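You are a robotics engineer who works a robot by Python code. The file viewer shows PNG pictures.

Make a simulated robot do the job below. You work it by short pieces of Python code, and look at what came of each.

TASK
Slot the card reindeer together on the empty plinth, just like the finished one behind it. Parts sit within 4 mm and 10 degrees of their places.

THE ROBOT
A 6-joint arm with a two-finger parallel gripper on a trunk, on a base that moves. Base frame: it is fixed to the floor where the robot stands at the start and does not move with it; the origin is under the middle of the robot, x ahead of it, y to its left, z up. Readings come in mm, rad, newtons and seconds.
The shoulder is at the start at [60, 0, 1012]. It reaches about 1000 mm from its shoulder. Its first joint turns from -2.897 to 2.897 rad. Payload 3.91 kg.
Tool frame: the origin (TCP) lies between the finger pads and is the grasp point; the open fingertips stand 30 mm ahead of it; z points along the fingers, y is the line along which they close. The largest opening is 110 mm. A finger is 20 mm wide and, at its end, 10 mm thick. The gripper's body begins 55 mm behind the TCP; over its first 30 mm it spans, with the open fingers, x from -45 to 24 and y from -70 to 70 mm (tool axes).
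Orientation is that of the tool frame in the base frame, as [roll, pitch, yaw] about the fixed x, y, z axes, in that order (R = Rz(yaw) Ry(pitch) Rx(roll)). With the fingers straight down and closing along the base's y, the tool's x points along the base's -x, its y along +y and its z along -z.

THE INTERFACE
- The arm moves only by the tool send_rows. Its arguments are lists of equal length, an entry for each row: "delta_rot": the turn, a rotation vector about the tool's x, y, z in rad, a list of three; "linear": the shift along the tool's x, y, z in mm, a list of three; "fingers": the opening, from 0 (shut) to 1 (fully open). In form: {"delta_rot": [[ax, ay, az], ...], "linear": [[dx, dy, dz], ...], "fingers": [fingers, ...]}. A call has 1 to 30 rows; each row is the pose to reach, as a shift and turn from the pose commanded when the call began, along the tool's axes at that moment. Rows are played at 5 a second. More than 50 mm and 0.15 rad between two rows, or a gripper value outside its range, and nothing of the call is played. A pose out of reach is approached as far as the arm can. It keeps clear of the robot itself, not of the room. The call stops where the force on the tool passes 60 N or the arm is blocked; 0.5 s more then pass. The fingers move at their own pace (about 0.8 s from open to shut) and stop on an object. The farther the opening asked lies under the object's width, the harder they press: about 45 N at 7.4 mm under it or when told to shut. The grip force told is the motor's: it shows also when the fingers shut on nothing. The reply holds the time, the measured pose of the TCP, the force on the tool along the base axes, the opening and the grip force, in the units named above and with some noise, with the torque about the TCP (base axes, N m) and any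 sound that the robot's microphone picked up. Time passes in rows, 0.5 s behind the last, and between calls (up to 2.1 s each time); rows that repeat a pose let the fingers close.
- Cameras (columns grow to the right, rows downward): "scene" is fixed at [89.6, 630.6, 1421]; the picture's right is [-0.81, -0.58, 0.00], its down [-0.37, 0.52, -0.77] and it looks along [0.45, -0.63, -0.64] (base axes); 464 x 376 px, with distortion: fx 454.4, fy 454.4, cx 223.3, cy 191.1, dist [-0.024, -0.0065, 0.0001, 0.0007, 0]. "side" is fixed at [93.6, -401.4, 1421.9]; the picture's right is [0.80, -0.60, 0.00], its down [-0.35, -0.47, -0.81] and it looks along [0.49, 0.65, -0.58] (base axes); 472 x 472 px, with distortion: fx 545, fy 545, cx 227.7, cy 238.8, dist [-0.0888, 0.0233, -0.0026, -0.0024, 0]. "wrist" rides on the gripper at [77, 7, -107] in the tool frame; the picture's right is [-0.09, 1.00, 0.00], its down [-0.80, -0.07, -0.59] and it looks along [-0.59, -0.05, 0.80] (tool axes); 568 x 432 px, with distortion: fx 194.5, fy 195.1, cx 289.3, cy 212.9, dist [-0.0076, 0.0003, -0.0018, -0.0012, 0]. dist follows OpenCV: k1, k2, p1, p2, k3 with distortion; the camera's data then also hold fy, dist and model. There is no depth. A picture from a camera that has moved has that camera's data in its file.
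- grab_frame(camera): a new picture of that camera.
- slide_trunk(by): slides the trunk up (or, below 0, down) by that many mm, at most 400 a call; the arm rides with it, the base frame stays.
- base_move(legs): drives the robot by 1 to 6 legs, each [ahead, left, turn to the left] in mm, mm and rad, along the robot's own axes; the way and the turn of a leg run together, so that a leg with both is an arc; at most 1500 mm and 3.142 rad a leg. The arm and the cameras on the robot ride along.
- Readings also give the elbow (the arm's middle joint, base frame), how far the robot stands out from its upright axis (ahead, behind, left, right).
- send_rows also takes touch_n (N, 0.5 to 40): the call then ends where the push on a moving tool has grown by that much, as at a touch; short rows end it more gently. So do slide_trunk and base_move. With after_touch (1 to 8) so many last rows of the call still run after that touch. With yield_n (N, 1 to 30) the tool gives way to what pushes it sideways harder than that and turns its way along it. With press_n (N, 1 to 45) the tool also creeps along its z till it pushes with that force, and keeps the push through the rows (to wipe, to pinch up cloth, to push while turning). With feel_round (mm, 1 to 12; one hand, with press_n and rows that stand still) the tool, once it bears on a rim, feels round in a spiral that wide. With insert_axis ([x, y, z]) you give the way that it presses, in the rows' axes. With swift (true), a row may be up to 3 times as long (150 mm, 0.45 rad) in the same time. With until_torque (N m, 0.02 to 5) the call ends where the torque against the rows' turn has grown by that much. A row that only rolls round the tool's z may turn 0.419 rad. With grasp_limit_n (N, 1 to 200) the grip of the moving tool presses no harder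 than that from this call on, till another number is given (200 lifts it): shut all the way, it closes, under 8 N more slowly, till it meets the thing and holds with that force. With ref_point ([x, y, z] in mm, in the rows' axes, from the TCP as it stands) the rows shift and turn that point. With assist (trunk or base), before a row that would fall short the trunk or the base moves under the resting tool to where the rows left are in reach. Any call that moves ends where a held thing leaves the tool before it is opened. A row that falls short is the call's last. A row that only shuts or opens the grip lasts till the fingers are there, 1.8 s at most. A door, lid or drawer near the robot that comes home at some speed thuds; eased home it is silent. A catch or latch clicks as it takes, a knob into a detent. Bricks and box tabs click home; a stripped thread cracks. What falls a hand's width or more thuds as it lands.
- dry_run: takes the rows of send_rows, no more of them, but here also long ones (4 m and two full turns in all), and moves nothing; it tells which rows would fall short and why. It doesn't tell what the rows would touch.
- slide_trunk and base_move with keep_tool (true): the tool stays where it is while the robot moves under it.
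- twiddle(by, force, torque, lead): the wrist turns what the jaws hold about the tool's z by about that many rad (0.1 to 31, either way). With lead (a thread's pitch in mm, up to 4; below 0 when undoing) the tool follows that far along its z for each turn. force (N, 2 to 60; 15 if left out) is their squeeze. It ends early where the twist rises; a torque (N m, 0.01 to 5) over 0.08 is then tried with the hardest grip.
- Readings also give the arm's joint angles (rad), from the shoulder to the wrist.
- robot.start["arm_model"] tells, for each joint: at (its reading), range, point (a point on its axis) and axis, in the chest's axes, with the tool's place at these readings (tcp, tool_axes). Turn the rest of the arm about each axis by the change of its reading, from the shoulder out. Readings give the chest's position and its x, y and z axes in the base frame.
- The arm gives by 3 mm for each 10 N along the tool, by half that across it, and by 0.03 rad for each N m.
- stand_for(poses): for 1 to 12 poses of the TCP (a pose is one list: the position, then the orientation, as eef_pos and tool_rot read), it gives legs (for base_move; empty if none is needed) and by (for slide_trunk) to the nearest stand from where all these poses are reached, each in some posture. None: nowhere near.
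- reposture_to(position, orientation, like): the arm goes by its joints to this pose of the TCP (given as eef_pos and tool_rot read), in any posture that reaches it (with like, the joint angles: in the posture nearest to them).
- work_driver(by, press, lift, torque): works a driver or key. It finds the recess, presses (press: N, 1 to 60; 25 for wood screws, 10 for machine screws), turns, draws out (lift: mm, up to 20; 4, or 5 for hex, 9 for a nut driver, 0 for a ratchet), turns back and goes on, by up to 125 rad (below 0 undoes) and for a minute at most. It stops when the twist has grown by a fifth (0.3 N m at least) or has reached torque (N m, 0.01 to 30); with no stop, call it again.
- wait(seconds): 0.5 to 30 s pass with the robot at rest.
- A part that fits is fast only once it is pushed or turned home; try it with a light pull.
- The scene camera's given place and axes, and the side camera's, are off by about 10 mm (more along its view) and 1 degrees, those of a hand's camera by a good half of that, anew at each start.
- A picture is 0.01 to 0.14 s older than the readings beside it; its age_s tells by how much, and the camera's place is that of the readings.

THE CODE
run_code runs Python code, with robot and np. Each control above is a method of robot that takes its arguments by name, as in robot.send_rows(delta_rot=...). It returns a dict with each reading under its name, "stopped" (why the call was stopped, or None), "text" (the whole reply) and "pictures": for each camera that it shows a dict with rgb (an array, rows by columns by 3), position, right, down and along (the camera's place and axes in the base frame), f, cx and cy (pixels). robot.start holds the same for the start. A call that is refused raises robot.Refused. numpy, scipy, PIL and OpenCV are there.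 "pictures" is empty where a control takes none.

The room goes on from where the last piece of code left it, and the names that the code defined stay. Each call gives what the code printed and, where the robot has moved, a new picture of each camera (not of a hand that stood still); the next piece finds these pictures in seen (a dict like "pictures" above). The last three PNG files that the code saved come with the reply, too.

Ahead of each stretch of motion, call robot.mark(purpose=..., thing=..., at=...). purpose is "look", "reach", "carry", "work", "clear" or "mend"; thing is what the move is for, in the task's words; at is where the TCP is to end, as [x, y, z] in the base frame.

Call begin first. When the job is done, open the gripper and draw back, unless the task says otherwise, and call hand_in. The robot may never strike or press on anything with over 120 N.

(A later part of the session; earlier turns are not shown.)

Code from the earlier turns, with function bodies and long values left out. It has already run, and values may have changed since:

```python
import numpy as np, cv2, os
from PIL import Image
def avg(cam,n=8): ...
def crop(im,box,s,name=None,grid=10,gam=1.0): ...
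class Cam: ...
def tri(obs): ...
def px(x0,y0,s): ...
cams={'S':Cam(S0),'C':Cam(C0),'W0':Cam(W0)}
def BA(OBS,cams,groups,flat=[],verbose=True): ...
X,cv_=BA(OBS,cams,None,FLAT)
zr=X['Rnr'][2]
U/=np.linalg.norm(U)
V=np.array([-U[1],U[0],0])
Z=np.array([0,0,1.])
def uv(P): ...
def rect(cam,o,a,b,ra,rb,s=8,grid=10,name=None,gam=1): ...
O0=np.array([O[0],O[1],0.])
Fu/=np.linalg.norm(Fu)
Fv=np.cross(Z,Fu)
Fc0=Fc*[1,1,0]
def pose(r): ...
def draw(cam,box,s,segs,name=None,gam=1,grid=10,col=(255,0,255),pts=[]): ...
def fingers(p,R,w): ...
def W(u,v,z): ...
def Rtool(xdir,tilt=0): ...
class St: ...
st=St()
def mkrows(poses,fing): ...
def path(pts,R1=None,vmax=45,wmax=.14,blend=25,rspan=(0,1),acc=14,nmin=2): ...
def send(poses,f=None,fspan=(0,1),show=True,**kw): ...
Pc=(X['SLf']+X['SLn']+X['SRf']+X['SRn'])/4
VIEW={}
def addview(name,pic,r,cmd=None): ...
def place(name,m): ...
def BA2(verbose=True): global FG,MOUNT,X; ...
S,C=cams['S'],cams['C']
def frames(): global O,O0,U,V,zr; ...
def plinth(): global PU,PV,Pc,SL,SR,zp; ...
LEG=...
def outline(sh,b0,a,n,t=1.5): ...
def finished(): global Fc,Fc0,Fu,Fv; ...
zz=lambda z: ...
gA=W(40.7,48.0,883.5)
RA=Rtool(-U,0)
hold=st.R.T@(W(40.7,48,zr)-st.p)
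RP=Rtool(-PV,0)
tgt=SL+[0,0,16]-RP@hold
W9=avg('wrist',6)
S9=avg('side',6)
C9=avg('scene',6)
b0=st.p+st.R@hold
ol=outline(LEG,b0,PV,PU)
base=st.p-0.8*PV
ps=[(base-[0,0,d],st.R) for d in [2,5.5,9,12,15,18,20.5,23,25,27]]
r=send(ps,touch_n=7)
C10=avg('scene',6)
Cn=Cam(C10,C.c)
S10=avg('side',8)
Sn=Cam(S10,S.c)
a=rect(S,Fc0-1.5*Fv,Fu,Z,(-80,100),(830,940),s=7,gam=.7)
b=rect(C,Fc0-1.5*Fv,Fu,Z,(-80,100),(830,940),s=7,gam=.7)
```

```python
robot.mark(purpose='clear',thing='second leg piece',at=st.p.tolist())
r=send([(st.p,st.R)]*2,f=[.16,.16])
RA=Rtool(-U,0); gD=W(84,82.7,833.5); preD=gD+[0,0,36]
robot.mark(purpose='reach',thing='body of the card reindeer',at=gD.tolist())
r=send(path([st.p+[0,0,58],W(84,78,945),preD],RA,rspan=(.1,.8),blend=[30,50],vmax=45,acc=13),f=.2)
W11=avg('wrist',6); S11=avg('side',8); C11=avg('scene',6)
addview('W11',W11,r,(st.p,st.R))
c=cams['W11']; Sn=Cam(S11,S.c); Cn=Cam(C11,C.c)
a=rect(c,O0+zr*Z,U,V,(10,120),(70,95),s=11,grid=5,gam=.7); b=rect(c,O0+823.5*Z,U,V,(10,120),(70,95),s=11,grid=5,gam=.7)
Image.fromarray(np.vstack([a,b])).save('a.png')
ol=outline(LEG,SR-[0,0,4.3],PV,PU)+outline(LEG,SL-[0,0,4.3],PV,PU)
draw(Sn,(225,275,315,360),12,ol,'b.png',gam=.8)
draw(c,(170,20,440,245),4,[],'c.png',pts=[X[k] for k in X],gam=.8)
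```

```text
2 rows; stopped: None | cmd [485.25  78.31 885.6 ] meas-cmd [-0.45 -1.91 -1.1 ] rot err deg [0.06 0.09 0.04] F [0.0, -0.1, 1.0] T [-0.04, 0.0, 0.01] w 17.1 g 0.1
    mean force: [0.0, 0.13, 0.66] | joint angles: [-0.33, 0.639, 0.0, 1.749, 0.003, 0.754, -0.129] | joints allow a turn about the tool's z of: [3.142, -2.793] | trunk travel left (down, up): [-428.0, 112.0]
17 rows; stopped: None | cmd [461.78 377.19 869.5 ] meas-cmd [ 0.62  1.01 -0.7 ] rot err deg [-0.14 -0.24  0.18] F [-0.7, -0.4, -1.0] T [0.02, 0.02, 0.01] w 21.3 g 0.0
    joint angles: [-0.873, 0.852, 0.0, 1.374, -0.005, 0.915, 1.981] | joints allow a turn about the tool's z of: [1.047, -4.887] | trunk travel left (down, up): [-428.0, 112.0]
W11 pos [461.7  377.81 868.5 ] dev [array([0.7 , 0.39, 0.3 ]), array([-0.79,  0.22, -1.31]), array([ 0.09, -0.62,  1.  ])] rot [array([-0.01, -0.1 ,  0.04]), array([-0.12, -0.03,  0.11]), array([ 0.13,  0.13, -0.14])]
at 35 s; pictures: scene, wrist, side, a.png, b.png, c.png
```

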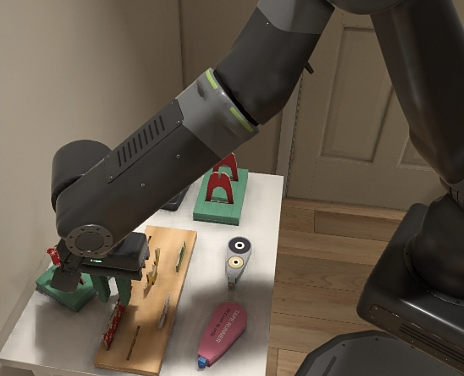

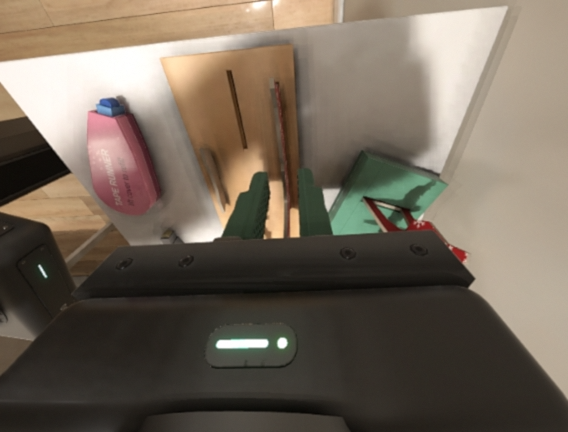

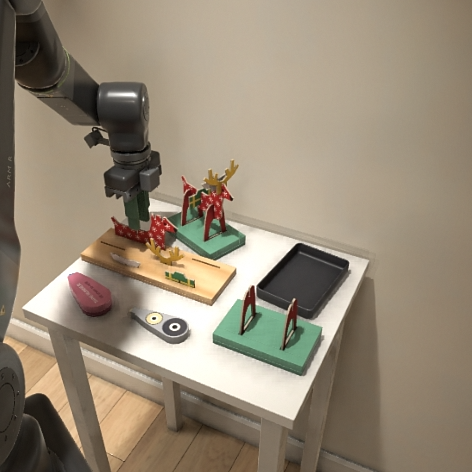

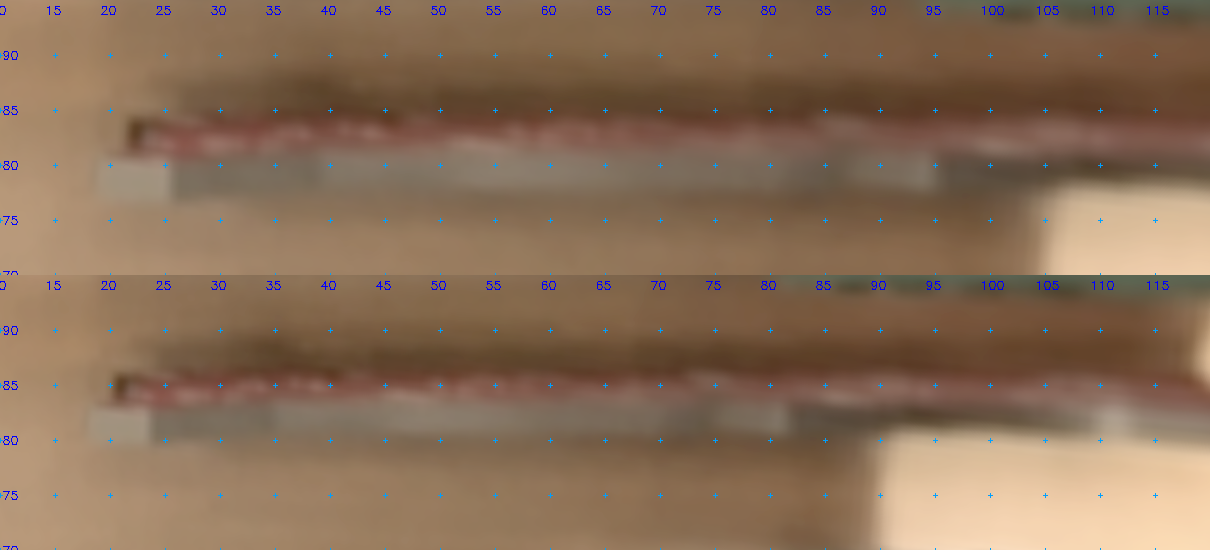

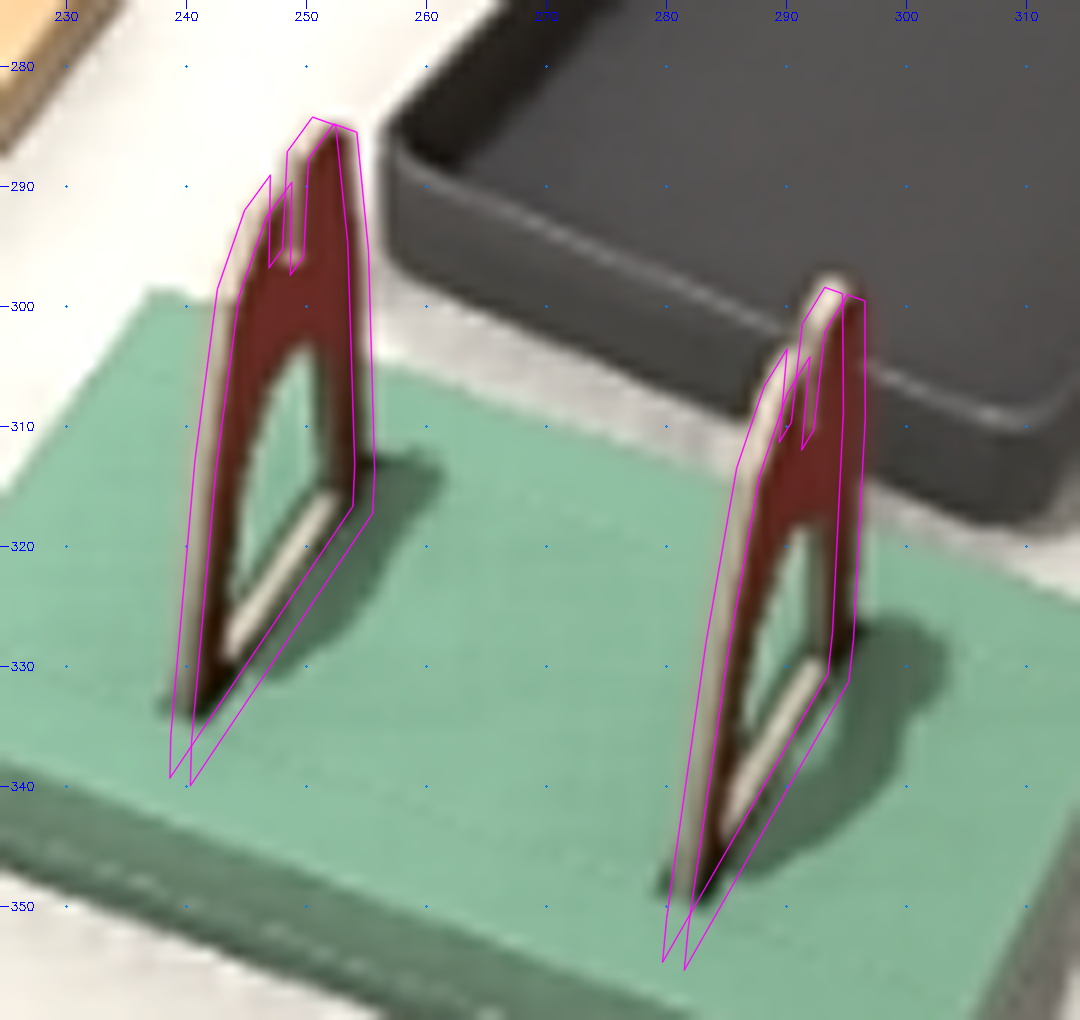

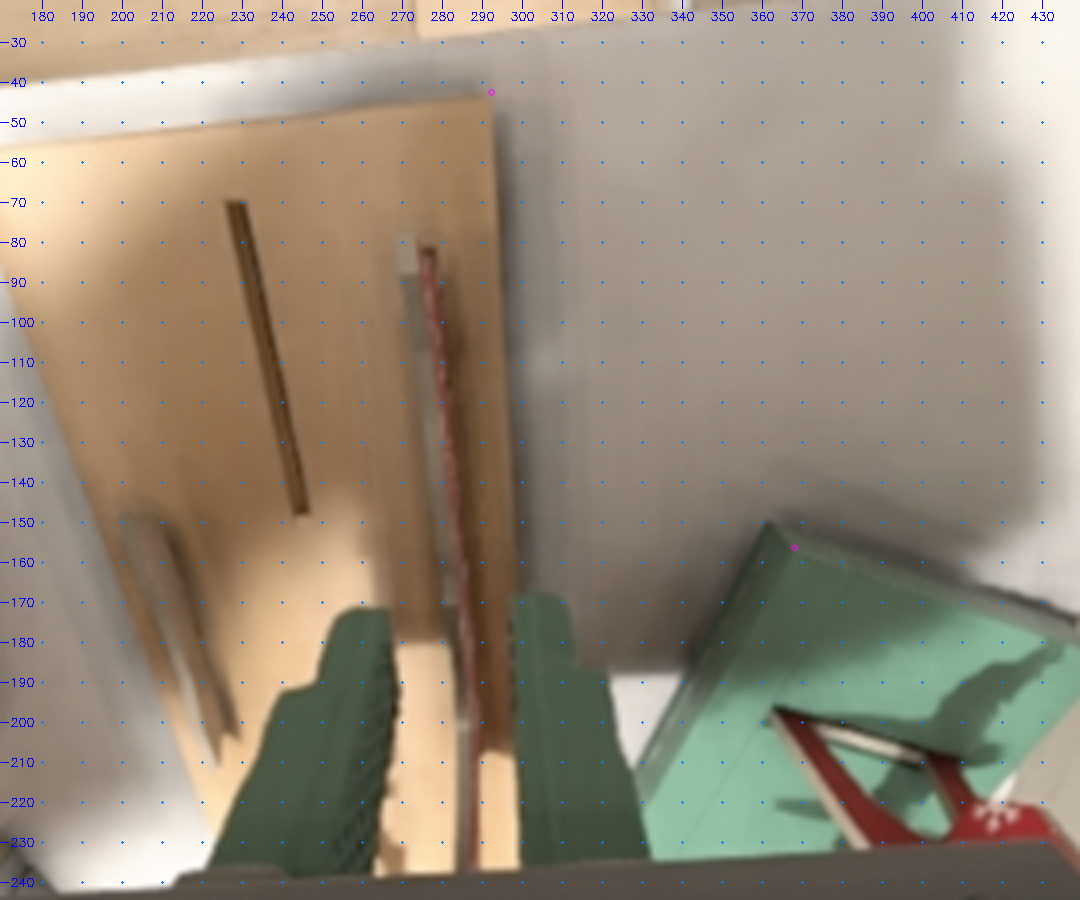

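```python
gD=W(84,82.1,833.5)
robot.mark(purpose='reach',thing='body of the card reindeer',at=gD.tolist())
ps=path([gD],RA,vmax=14,acc=7)
r=send(ps+[ps[-1]]*2,f=list(np.linspace(.2,.13,len(ps)))+[0,0])
W12=avg('wrist',4)
assert 1.5<r['width']<4
hold=st.R.T@(W(81,82.1,823.5)-st.p); print(hold)   # top of the back, midway between the leg slots
RP=Rtool(-PU,0); tgt=Pc*[1,1,0]+[0,0,882.8+35]-RP@hold
robot.mark(purpose='carry',thing='body of the card reindeer',at=(tgt-[0,0,35]).tolist())
ps=path([st.p+[0,0,120],tgt+[0,0,25],tgt],RP,blend=[45,24],vmax=42,acc=12)
r=send(ps)
W13=avg('wrist',6); S13=avg('side',8); C13=avg('scene',6)
addview('W13',W13,r,(st.p,st.R))
Sn=Cam(S13,S.c); Cn=Cam(C13,C.c); Pc0=Pc*[1,1,0]
rect(Sn,Pc0-1.5*PV,PU,Z,(-75,100),(840,975),s=7,grid=5,gam=.8,name='a.png')
ol=outline(LEG,SR-[0,0,4.3],PV,PU)+outline(LEG,SL-[0,0,4.3],PV,PU)
draw(cams['W13'],(220,70,350,245),7,ol,'b.png',pts=[X[k] for k in X if k[0] in 'PS'],gam=.7)
draw(Cn,(185,100,265,210),10,ol,'c.png',gam=.7)
```

```text
7 rows; stopped: None | cmd [461.25 376.92 833.5 ] meas-cmd [ 0.25  0.18 -0.7 ] rot err deg [0.14 0.24 0.13] F [0.4, 0.2, -0.9] T [0.01, -0.03, -0.06] w 2.4 g 45.2
    mean force: [0.82, -0.14, -0.18] | joint angles: [-0.871, 0.911, 0.0, 1.384, 0.007, 0.846, 1.972] | joints allow a turn about the tool's z of: [1.047, -4.887] | trunk travel left (down, up): [-428.0, 112.0]
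[ 3.  0. 10.]
14 rows; stopped: None | cmd [502.68  44.38 927.8 ] meas-cmd [-2.28 -0.88 -0.2 ] rot err deg [-0.09  0.06  0.02] F [0.4, 0.6, -0.4] T [-0.03, -0.03, 0.01] w 2.4 g 45.0
    joint angles: [-0.246, 0.574, 0.0, 1.684, -0.003, 0.881, 1.361] | joints allow a turn about the tool's z of: [1.571, -4.363] | trunk travel left (down, up): [-428.0, 112.0]
W13 pos [501.41  43.46 926.85] dev [array([-1.01,  0.04,  0.75]), array([-0.26, -0.97, -1.7 ]), array([1.27, 0.92, 0.95])] rot [array([ 0.01,  0.02, -0.02]), array([-0.12,  0.03,  0.05]), array([ 0.11, -0.04, -0.04])]
at 41 s; pictures: scene, wrist, side, a.png, b.png, c.png
```

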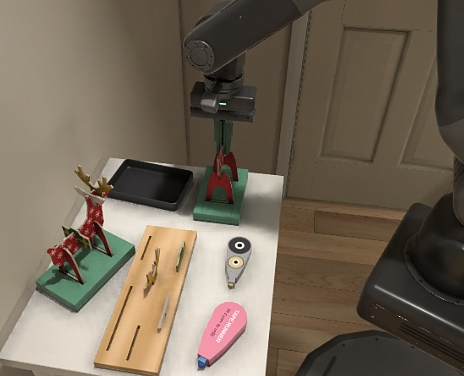

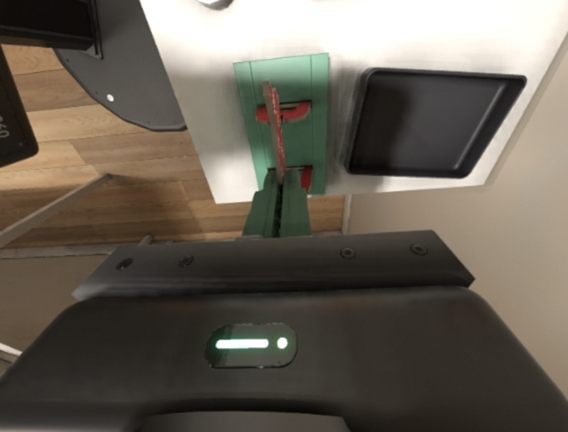

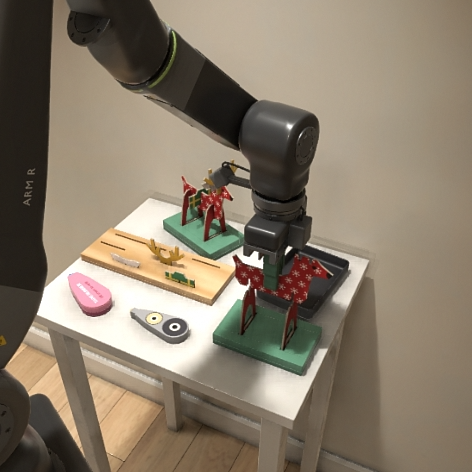

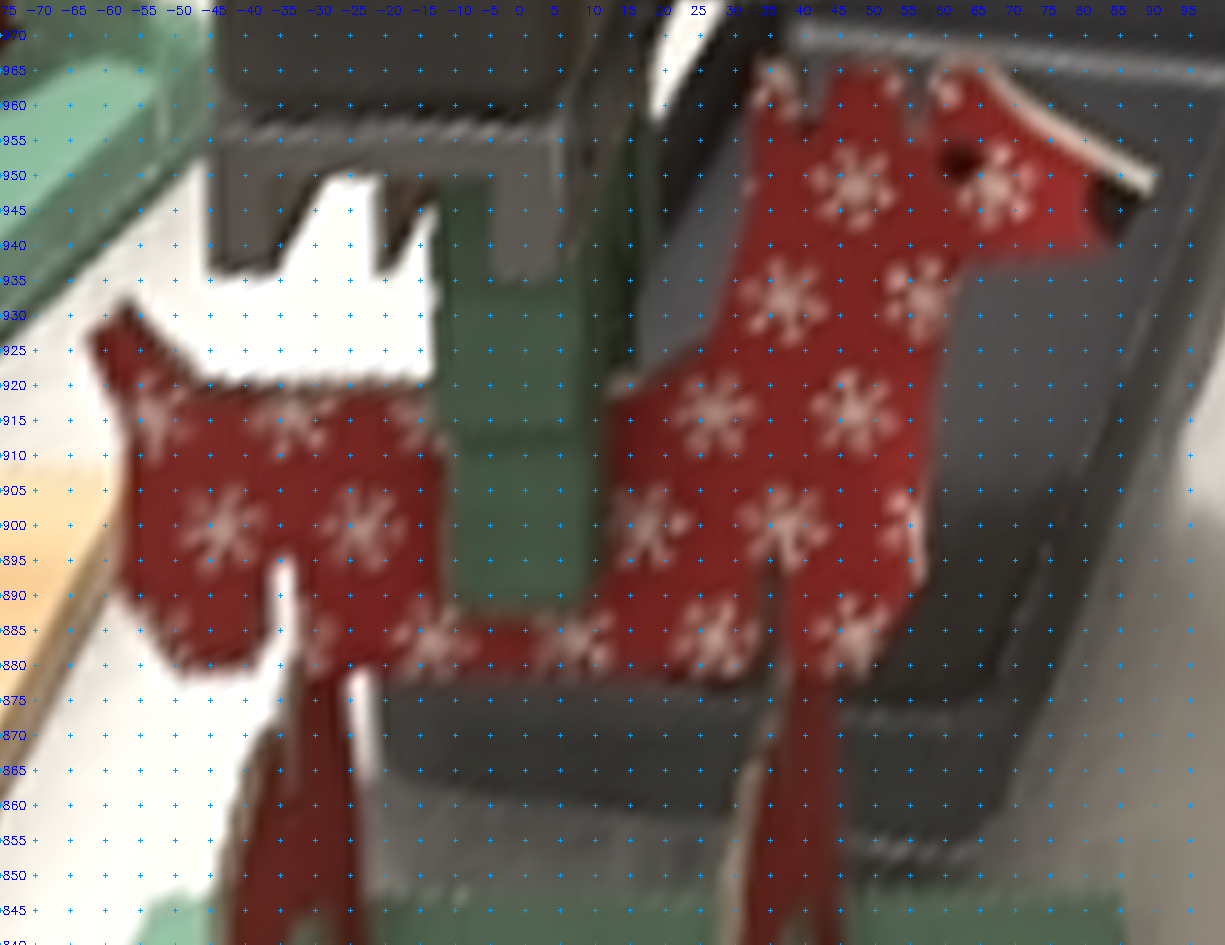

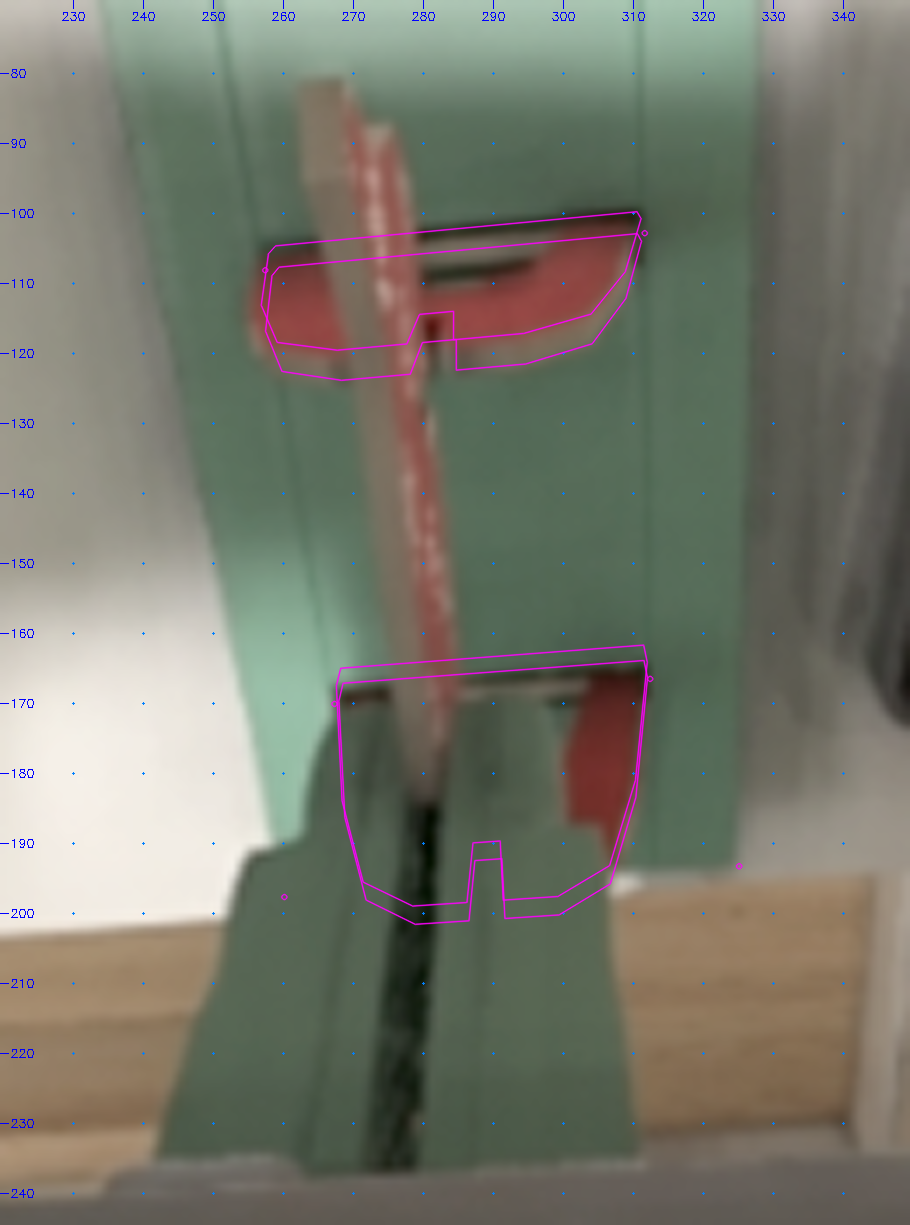

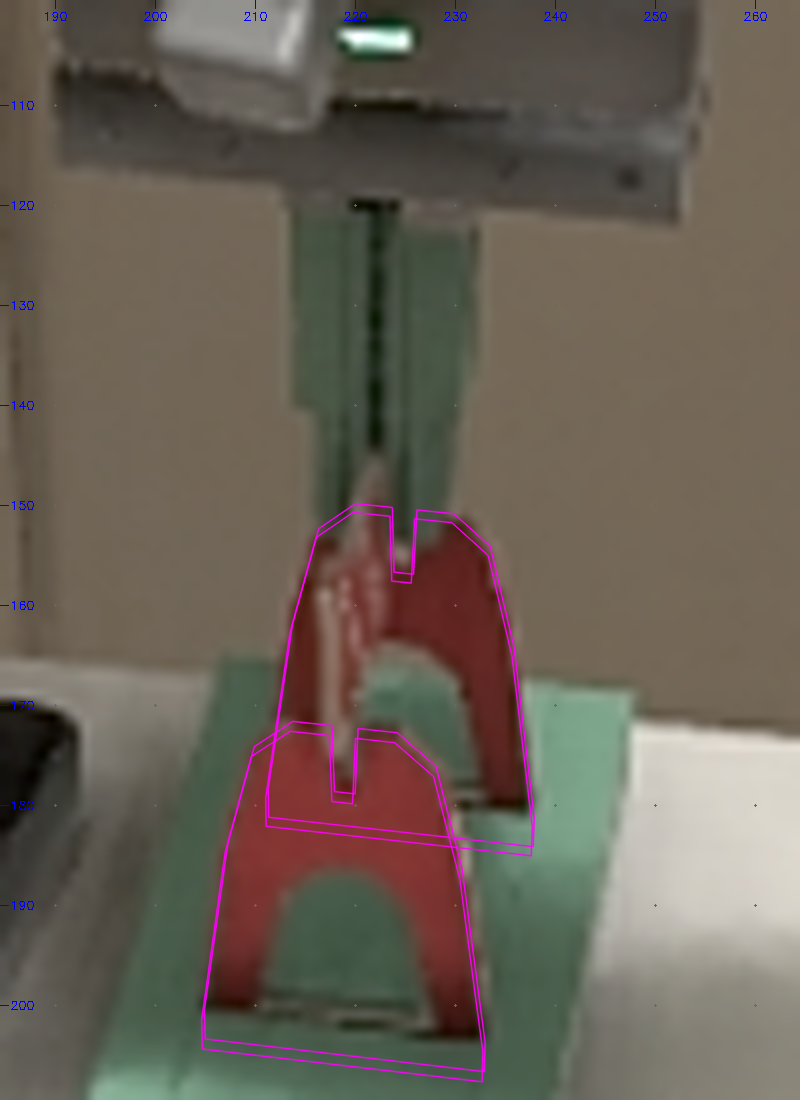

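```python
draw(cams['W13'],(222,45,340,125),10,[],'a.png',pts=[X[k] for k in X if k[0] in 'PS'],gam=.7)
c=cams['W13']
a=rect(c,Pc0+873.5*Z,PV,-PU,(-30,30),(15,55),s=14,grid=5,gam=.7); b=rect(c,Pc0+879*Z,PV,-PU,(-30,30),(15,55),s=14,grid=5,gam=.7)
Image.fromarray(np.vstack([a,b])).save('b.png')
v=VIEW['W13']; print((v['p']-Pc)@PU,(v['p']-Pc)@PV,(st.p-Pc)@PU,(st.p-Pc)@PV)
```

```text
3.271045589462654 -1.5448541557589388 3.000000000000032 3.217604064218822e-15
at 41 s; pictures: a.png, b.png
```

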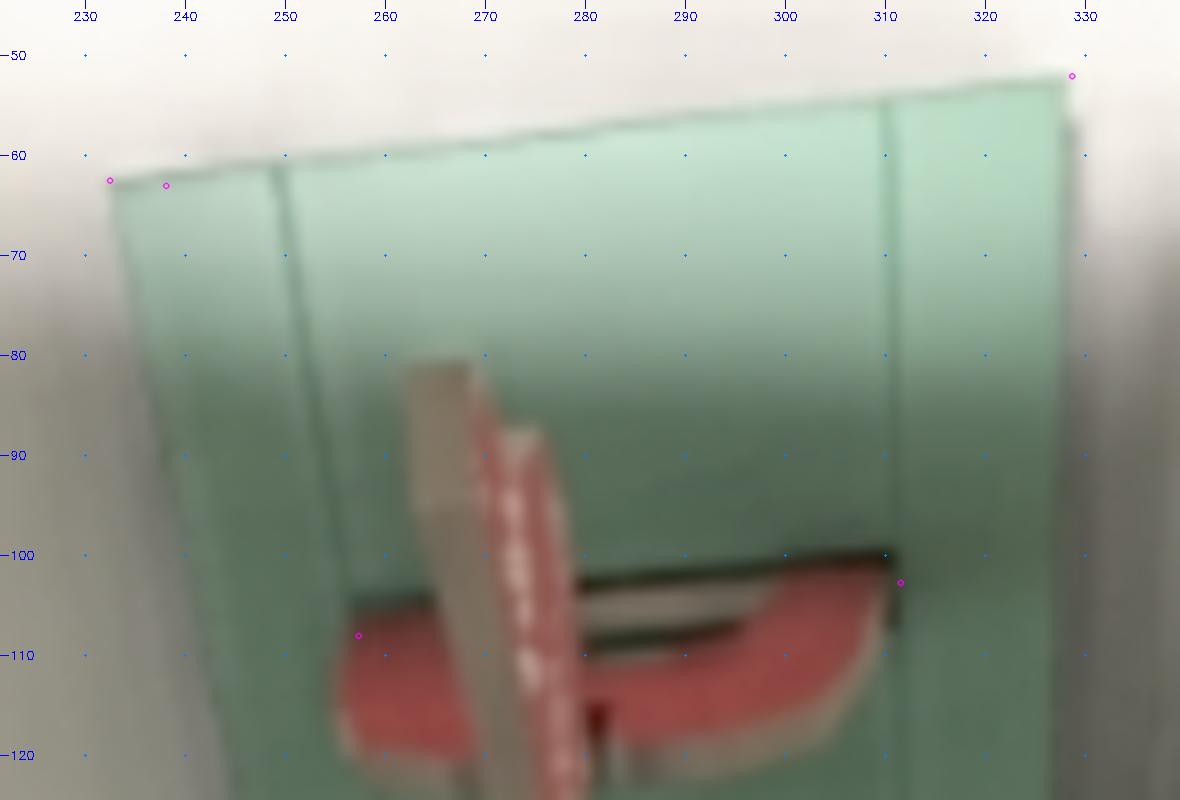

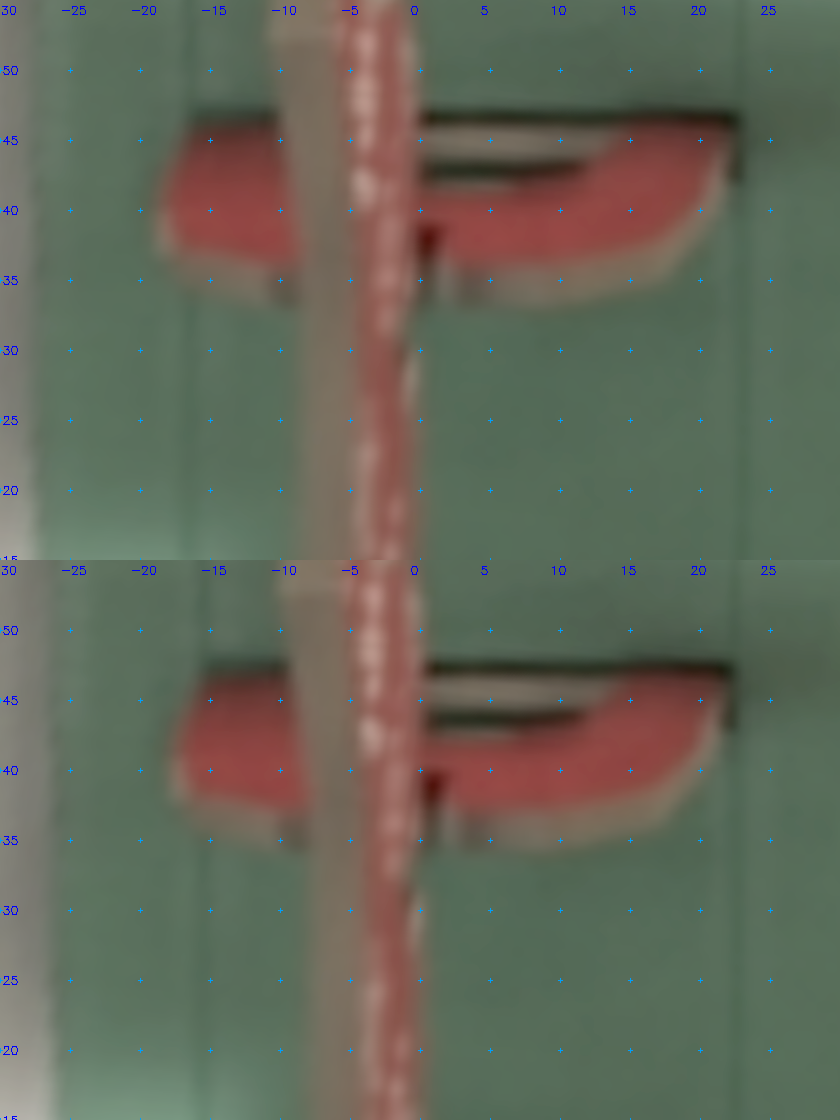

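```python
base=st.p.copy()
robot.mark(purpose='carry',thing='body into the slots of both legs',at=(base-[0,0,35]).tolist())
ps=[(base-[0,0,d],st.R) for d in [3,6,9,12,16,20,24,28,31,34,36.5,39,41]]
r=send(ps,touch_n=7)
st.p=np.array([base[0],base[1],r['eef_pos'][2]]); print(st.p)
W14=avg('wrist',4); S14=avg('side',8); C14=avg('scene',6); Sn=Cam(S14,S.c); Cn=Cam(C14,C.c)
rect(Sn,Pc0-1.5*PV,PU,Z,(-75,100),(810,945),s=7,grid=5,gam=.8,name='a.png')
```

```text
13 rows; stopped: stopped in row 13: the force on the tool changed by as much as was asked; the commanded pose now lies on the row's line, as far along as the tool got | cmd [503.6  43.4 891.8] meas-cmd [0. 0. 0.] rot err deg [-0.04 -0.05  0.02] F [-1.3, 0.6, 0.4] T [-0.02, -0.01, 0.0] w 2.4 g 44.9
    joint angles: [-0.246, 0.646, 0.0, 1.709, -0.002, 0.787, 1.361] | joints allow a turn about the tool's z of: [1.571, -4.363] | trunk travel left (down, up): [-428.0, 112.0] | stopped in row 13: the force on the tool changed by as much as was asked; the commanded pose now lies on the row's line, as far along as the tool got
[502.68  44.38 891.8 ]
at 44 s; pictures: scene, wrist, side, a.png
```

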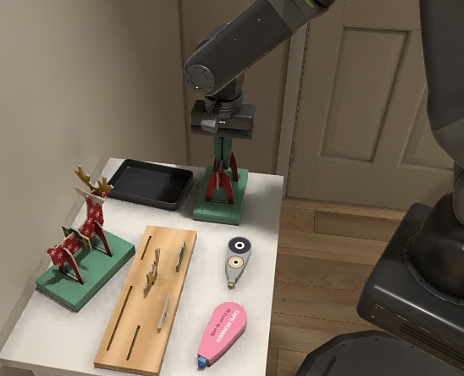

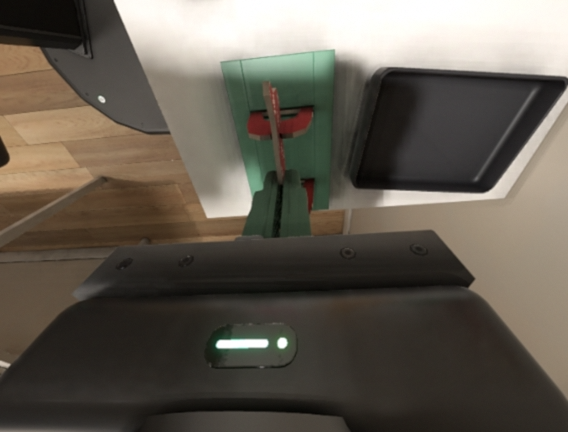

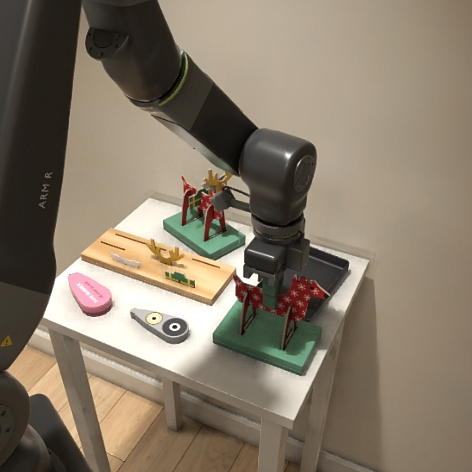

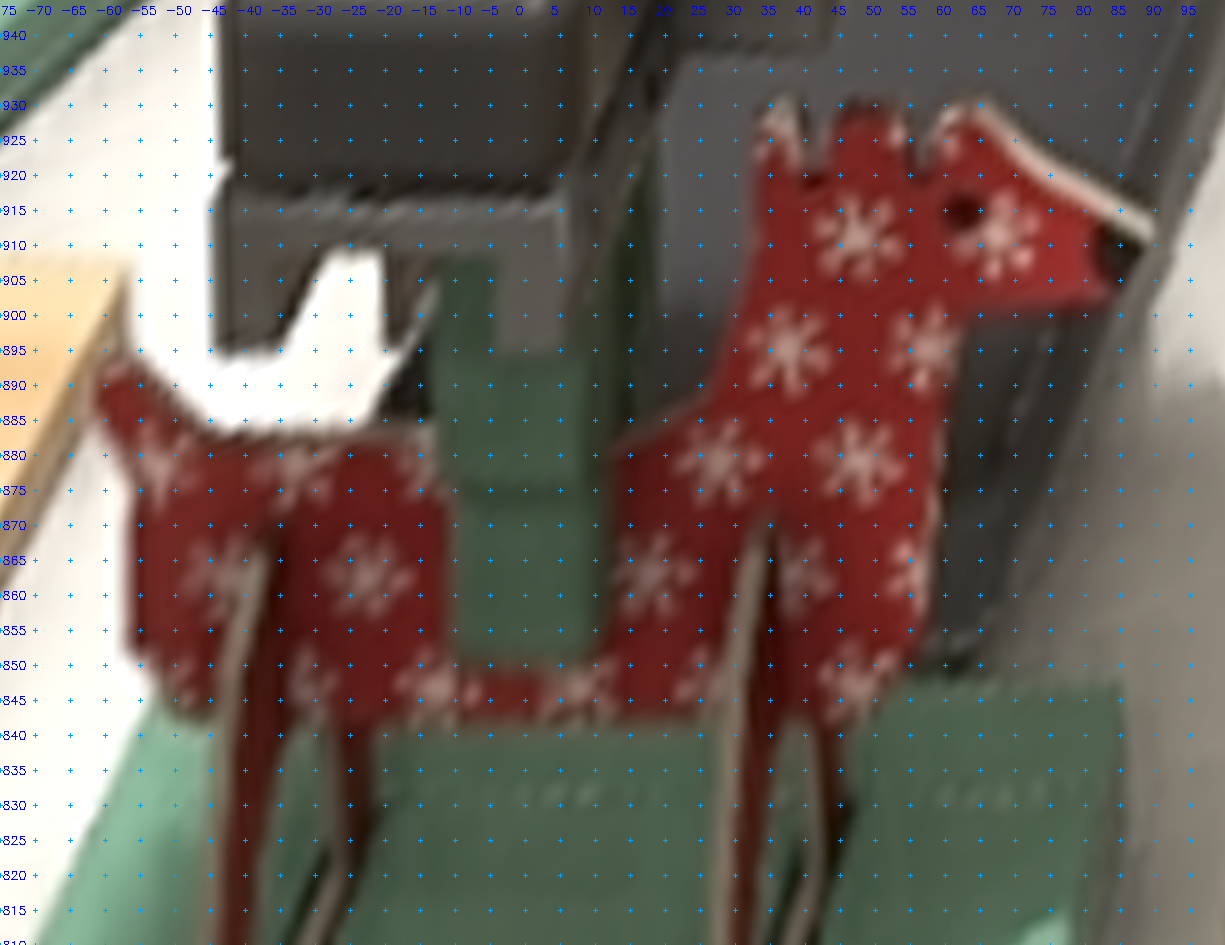

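```python
Sn=Cam(S14,S.c)
rows=[]
for (u0,u1,v,z1) in [(170,250,12.5,825),(57,137,12.5,825)]:
    rows.append(np.hstack([rect(Sn,O0+v*V,U,Z,(u0,u1),(785,z1),s=8,grid=5),rect(cams['W9'],O0+v*V,U,Z,(u0,u1),(785,z1),s=8,grid=5)]))
Image.fromarray(np.vstack(rows)).save('a.png')
Image.fromarray(np.hstack([rect(Sn,O0+46.5*V,U,Z,(115,205),(785,850),s=7,grid=5),rect(cams['W9'],O0+46.5*V,U,Z,(115,205),(785,850),s=7,grid=5)])).save('b.png')
ims=[]
for fu,zz in [(-4,(850,900)),(41,(900,945)),(56,(900,975))]:
    ims.append(np.hstack([rect(C,Fc0+(fu-1.5)*Fu,Fv,Z,(-45,45),zz,s=5,gam=.7),rect(S,Fc0+(fu+1.5)*Fu,Fv,Z,(-45,45),zz,s=5,gam=.7),rect(cams['W2'],Fc0+(fu+1.5)*Fu,Fv,Z,(-45,45),zz,s=5,gam=.7)]))
Image.fromarray(np.vstack(ims)).save('c.png')
```

```text
at 44 s; pictures: a.png, b.png, c.png
```

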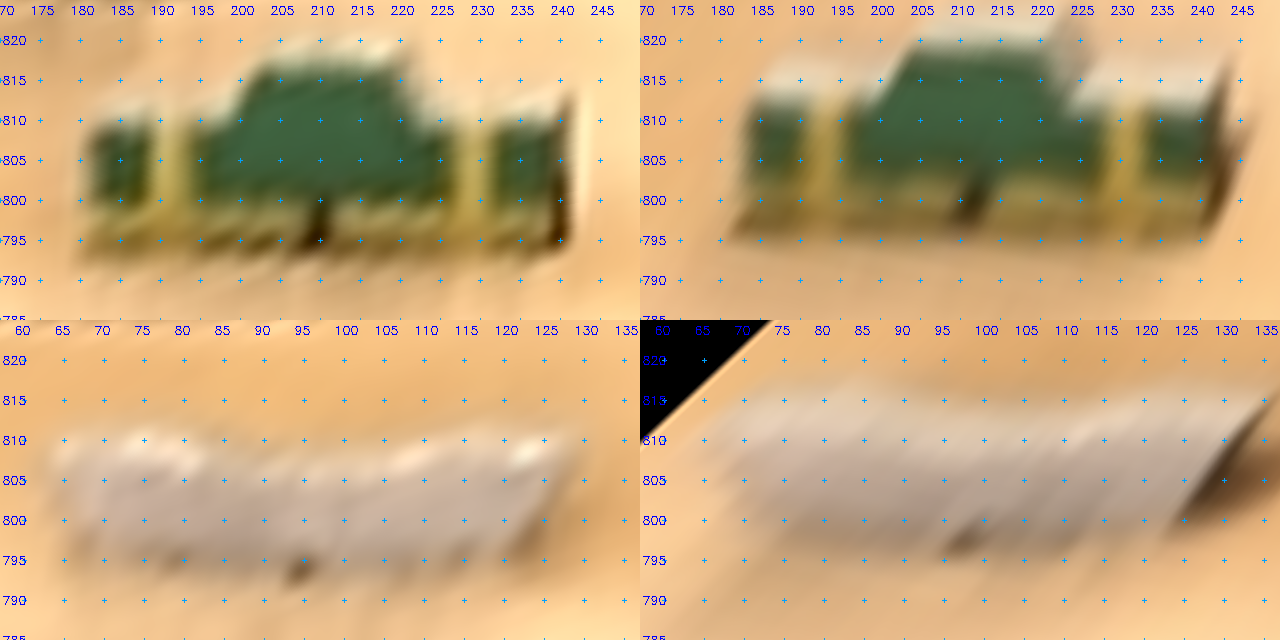

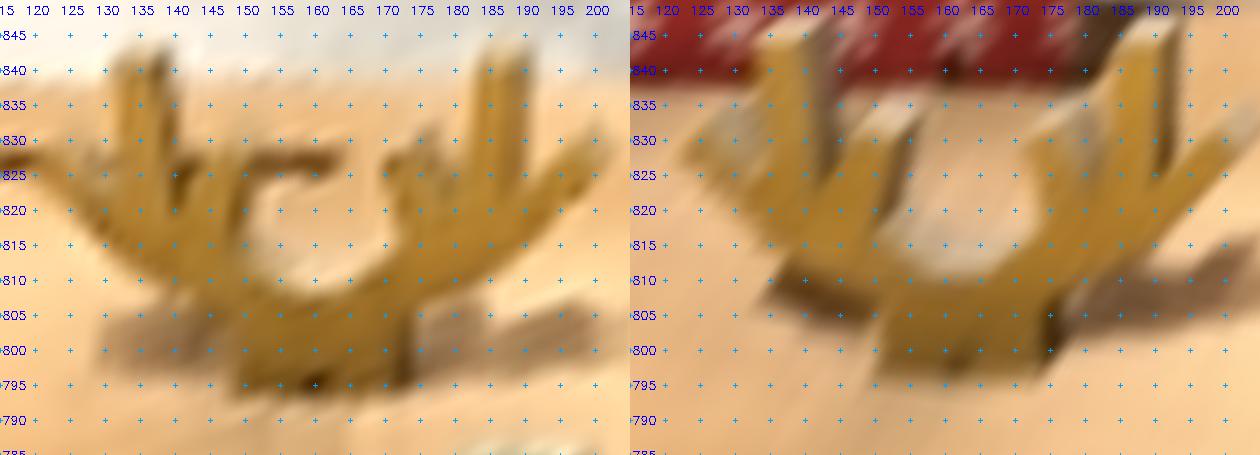

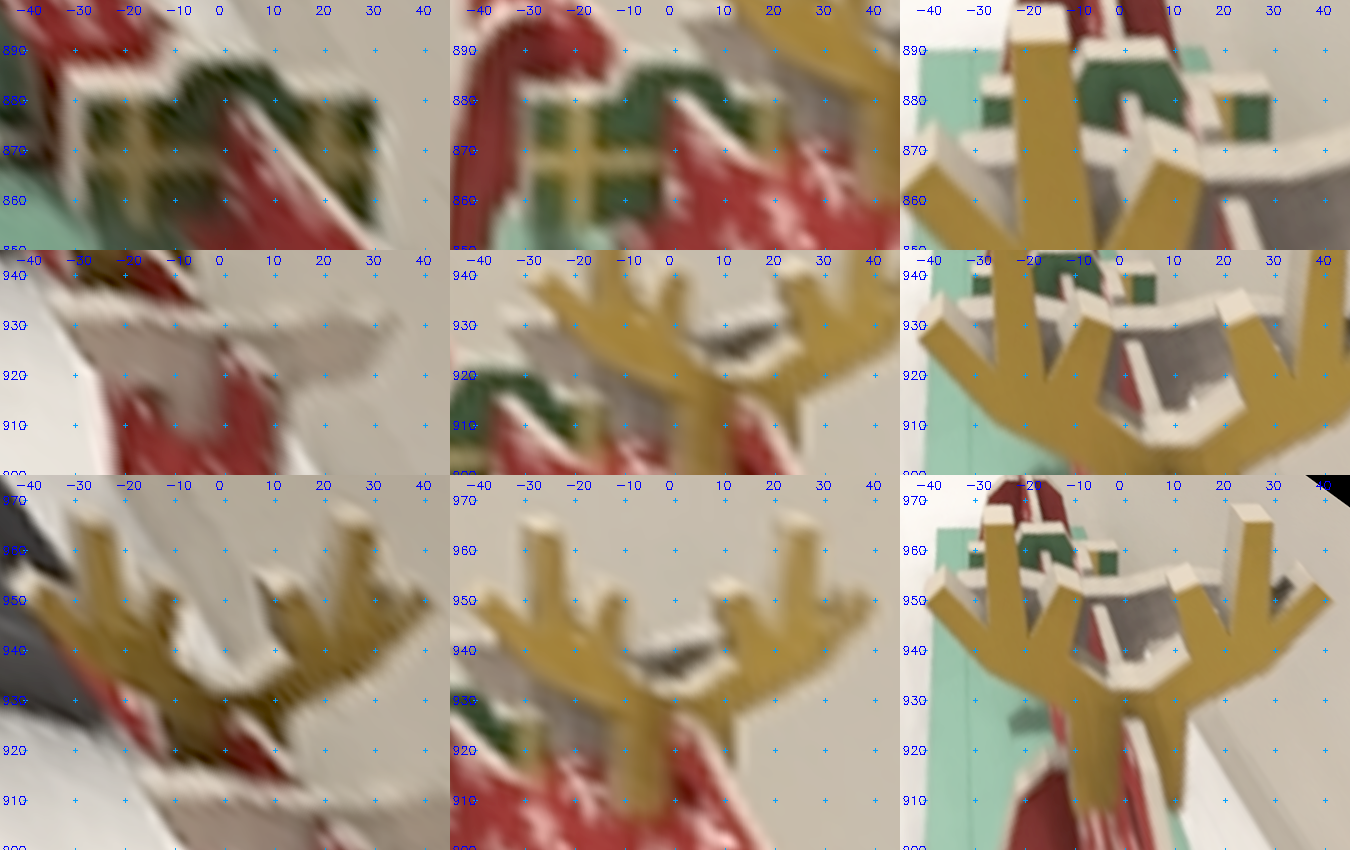

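```python
robot.mark(purpose='clear',thing='body of the card reindeer',at=st.p.tolist())
r=send([(st.p,st.R)]*2,f=[.16,.16])
RA=Rtool(-U,0); gS=W(225,14,827.3); preS=gS+[0,0,30]
robot.mark(purpose='reach',thing='green saddle piece',at=gS.tolist())
r=send(path([st.p+[0,0,55],W(225,14,940),preS],RA,blend=[28,60],vmax=40,acc=13),f=.18)
W15=avg('wrist',6); S15=avg('side',8); C15=avg('scene',6)
addview('W15',W15,r,(st.p,st.R))
c=cams['W15']; Sn=Cam(S15,S.c); Cn=Cam(C15,C.c)
a=rect(c,O0+809.5*Z,U,V,(170,250),(0,28),s=14,grid=5,gam=.7); b=rect(c,O0+816.5*Z,U,V,(170,250),(0,28),s=14,grid=5,gam=.7)
Image.fromarray(np.vstack([a,b])).save('a.png')
rect(Sn,Pc0-1.5*PV,PU,Z,(-75,100),(830,945),s=7,grid=5,gam=.8,name='b.png')
draw(c,(150,0,440,245),4,[],'c.png',pts=[X[k] for k in X],gam=.8)
```

```text
2 rows; stopped: None | cmd [502.68  44.38 891.8 ] meas-cmd [ 0.52 -0.78 -0.4 ] rot err deg [-0.09  0.06  0.02] F [0.1, 1.7, -0.2] T [0.03, 0.0, 0.0] w 17.1 g 0.0
    mean force: [-0.02, 0.01, 0.39] | joint angles: [-0.246, 0.646, 0.0, 1.709, -0.002, 0.787, 1.361] | joints allow a turn about the tool's z of: [1.571, -4.363] | trunk travel left (down, up): [-428.0, 112.0]
11 rows; stopped: None | cmd [463.45 220.36 857.3 ] meas-cmd [-0.65  1.04 -2.8 ] rot err deg [ 0.07 -0.    0.3 ] F [0.1, -0.5, 0.2] T [0.0, 0.01, 0.02] w 19.3 g 0.0
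    joint angles: [-0.642, 0.74, 0.0, 1.677, 0.002, 0.723, 1.745] | joints allow a turn about the tool's z of: [1.222, -4.712] | trunk travel left (down, up): [-428.0, 112.0]
W15 pos [463.31 220.91 855.36] dev [array([-0.51,  0.49, -0.86]), array([ 0.36,  0.06, -1.07]), array([ 0.14, -0.55,  1.94])] rot [array([0.05, 0.04, 0.11]), array([-0.03, -0.09,  0.07]), array([-0.02,  0.05, -0.19])]
at 47 s; pictures: scene, wrist, side, a.png, b.png, c.png
```

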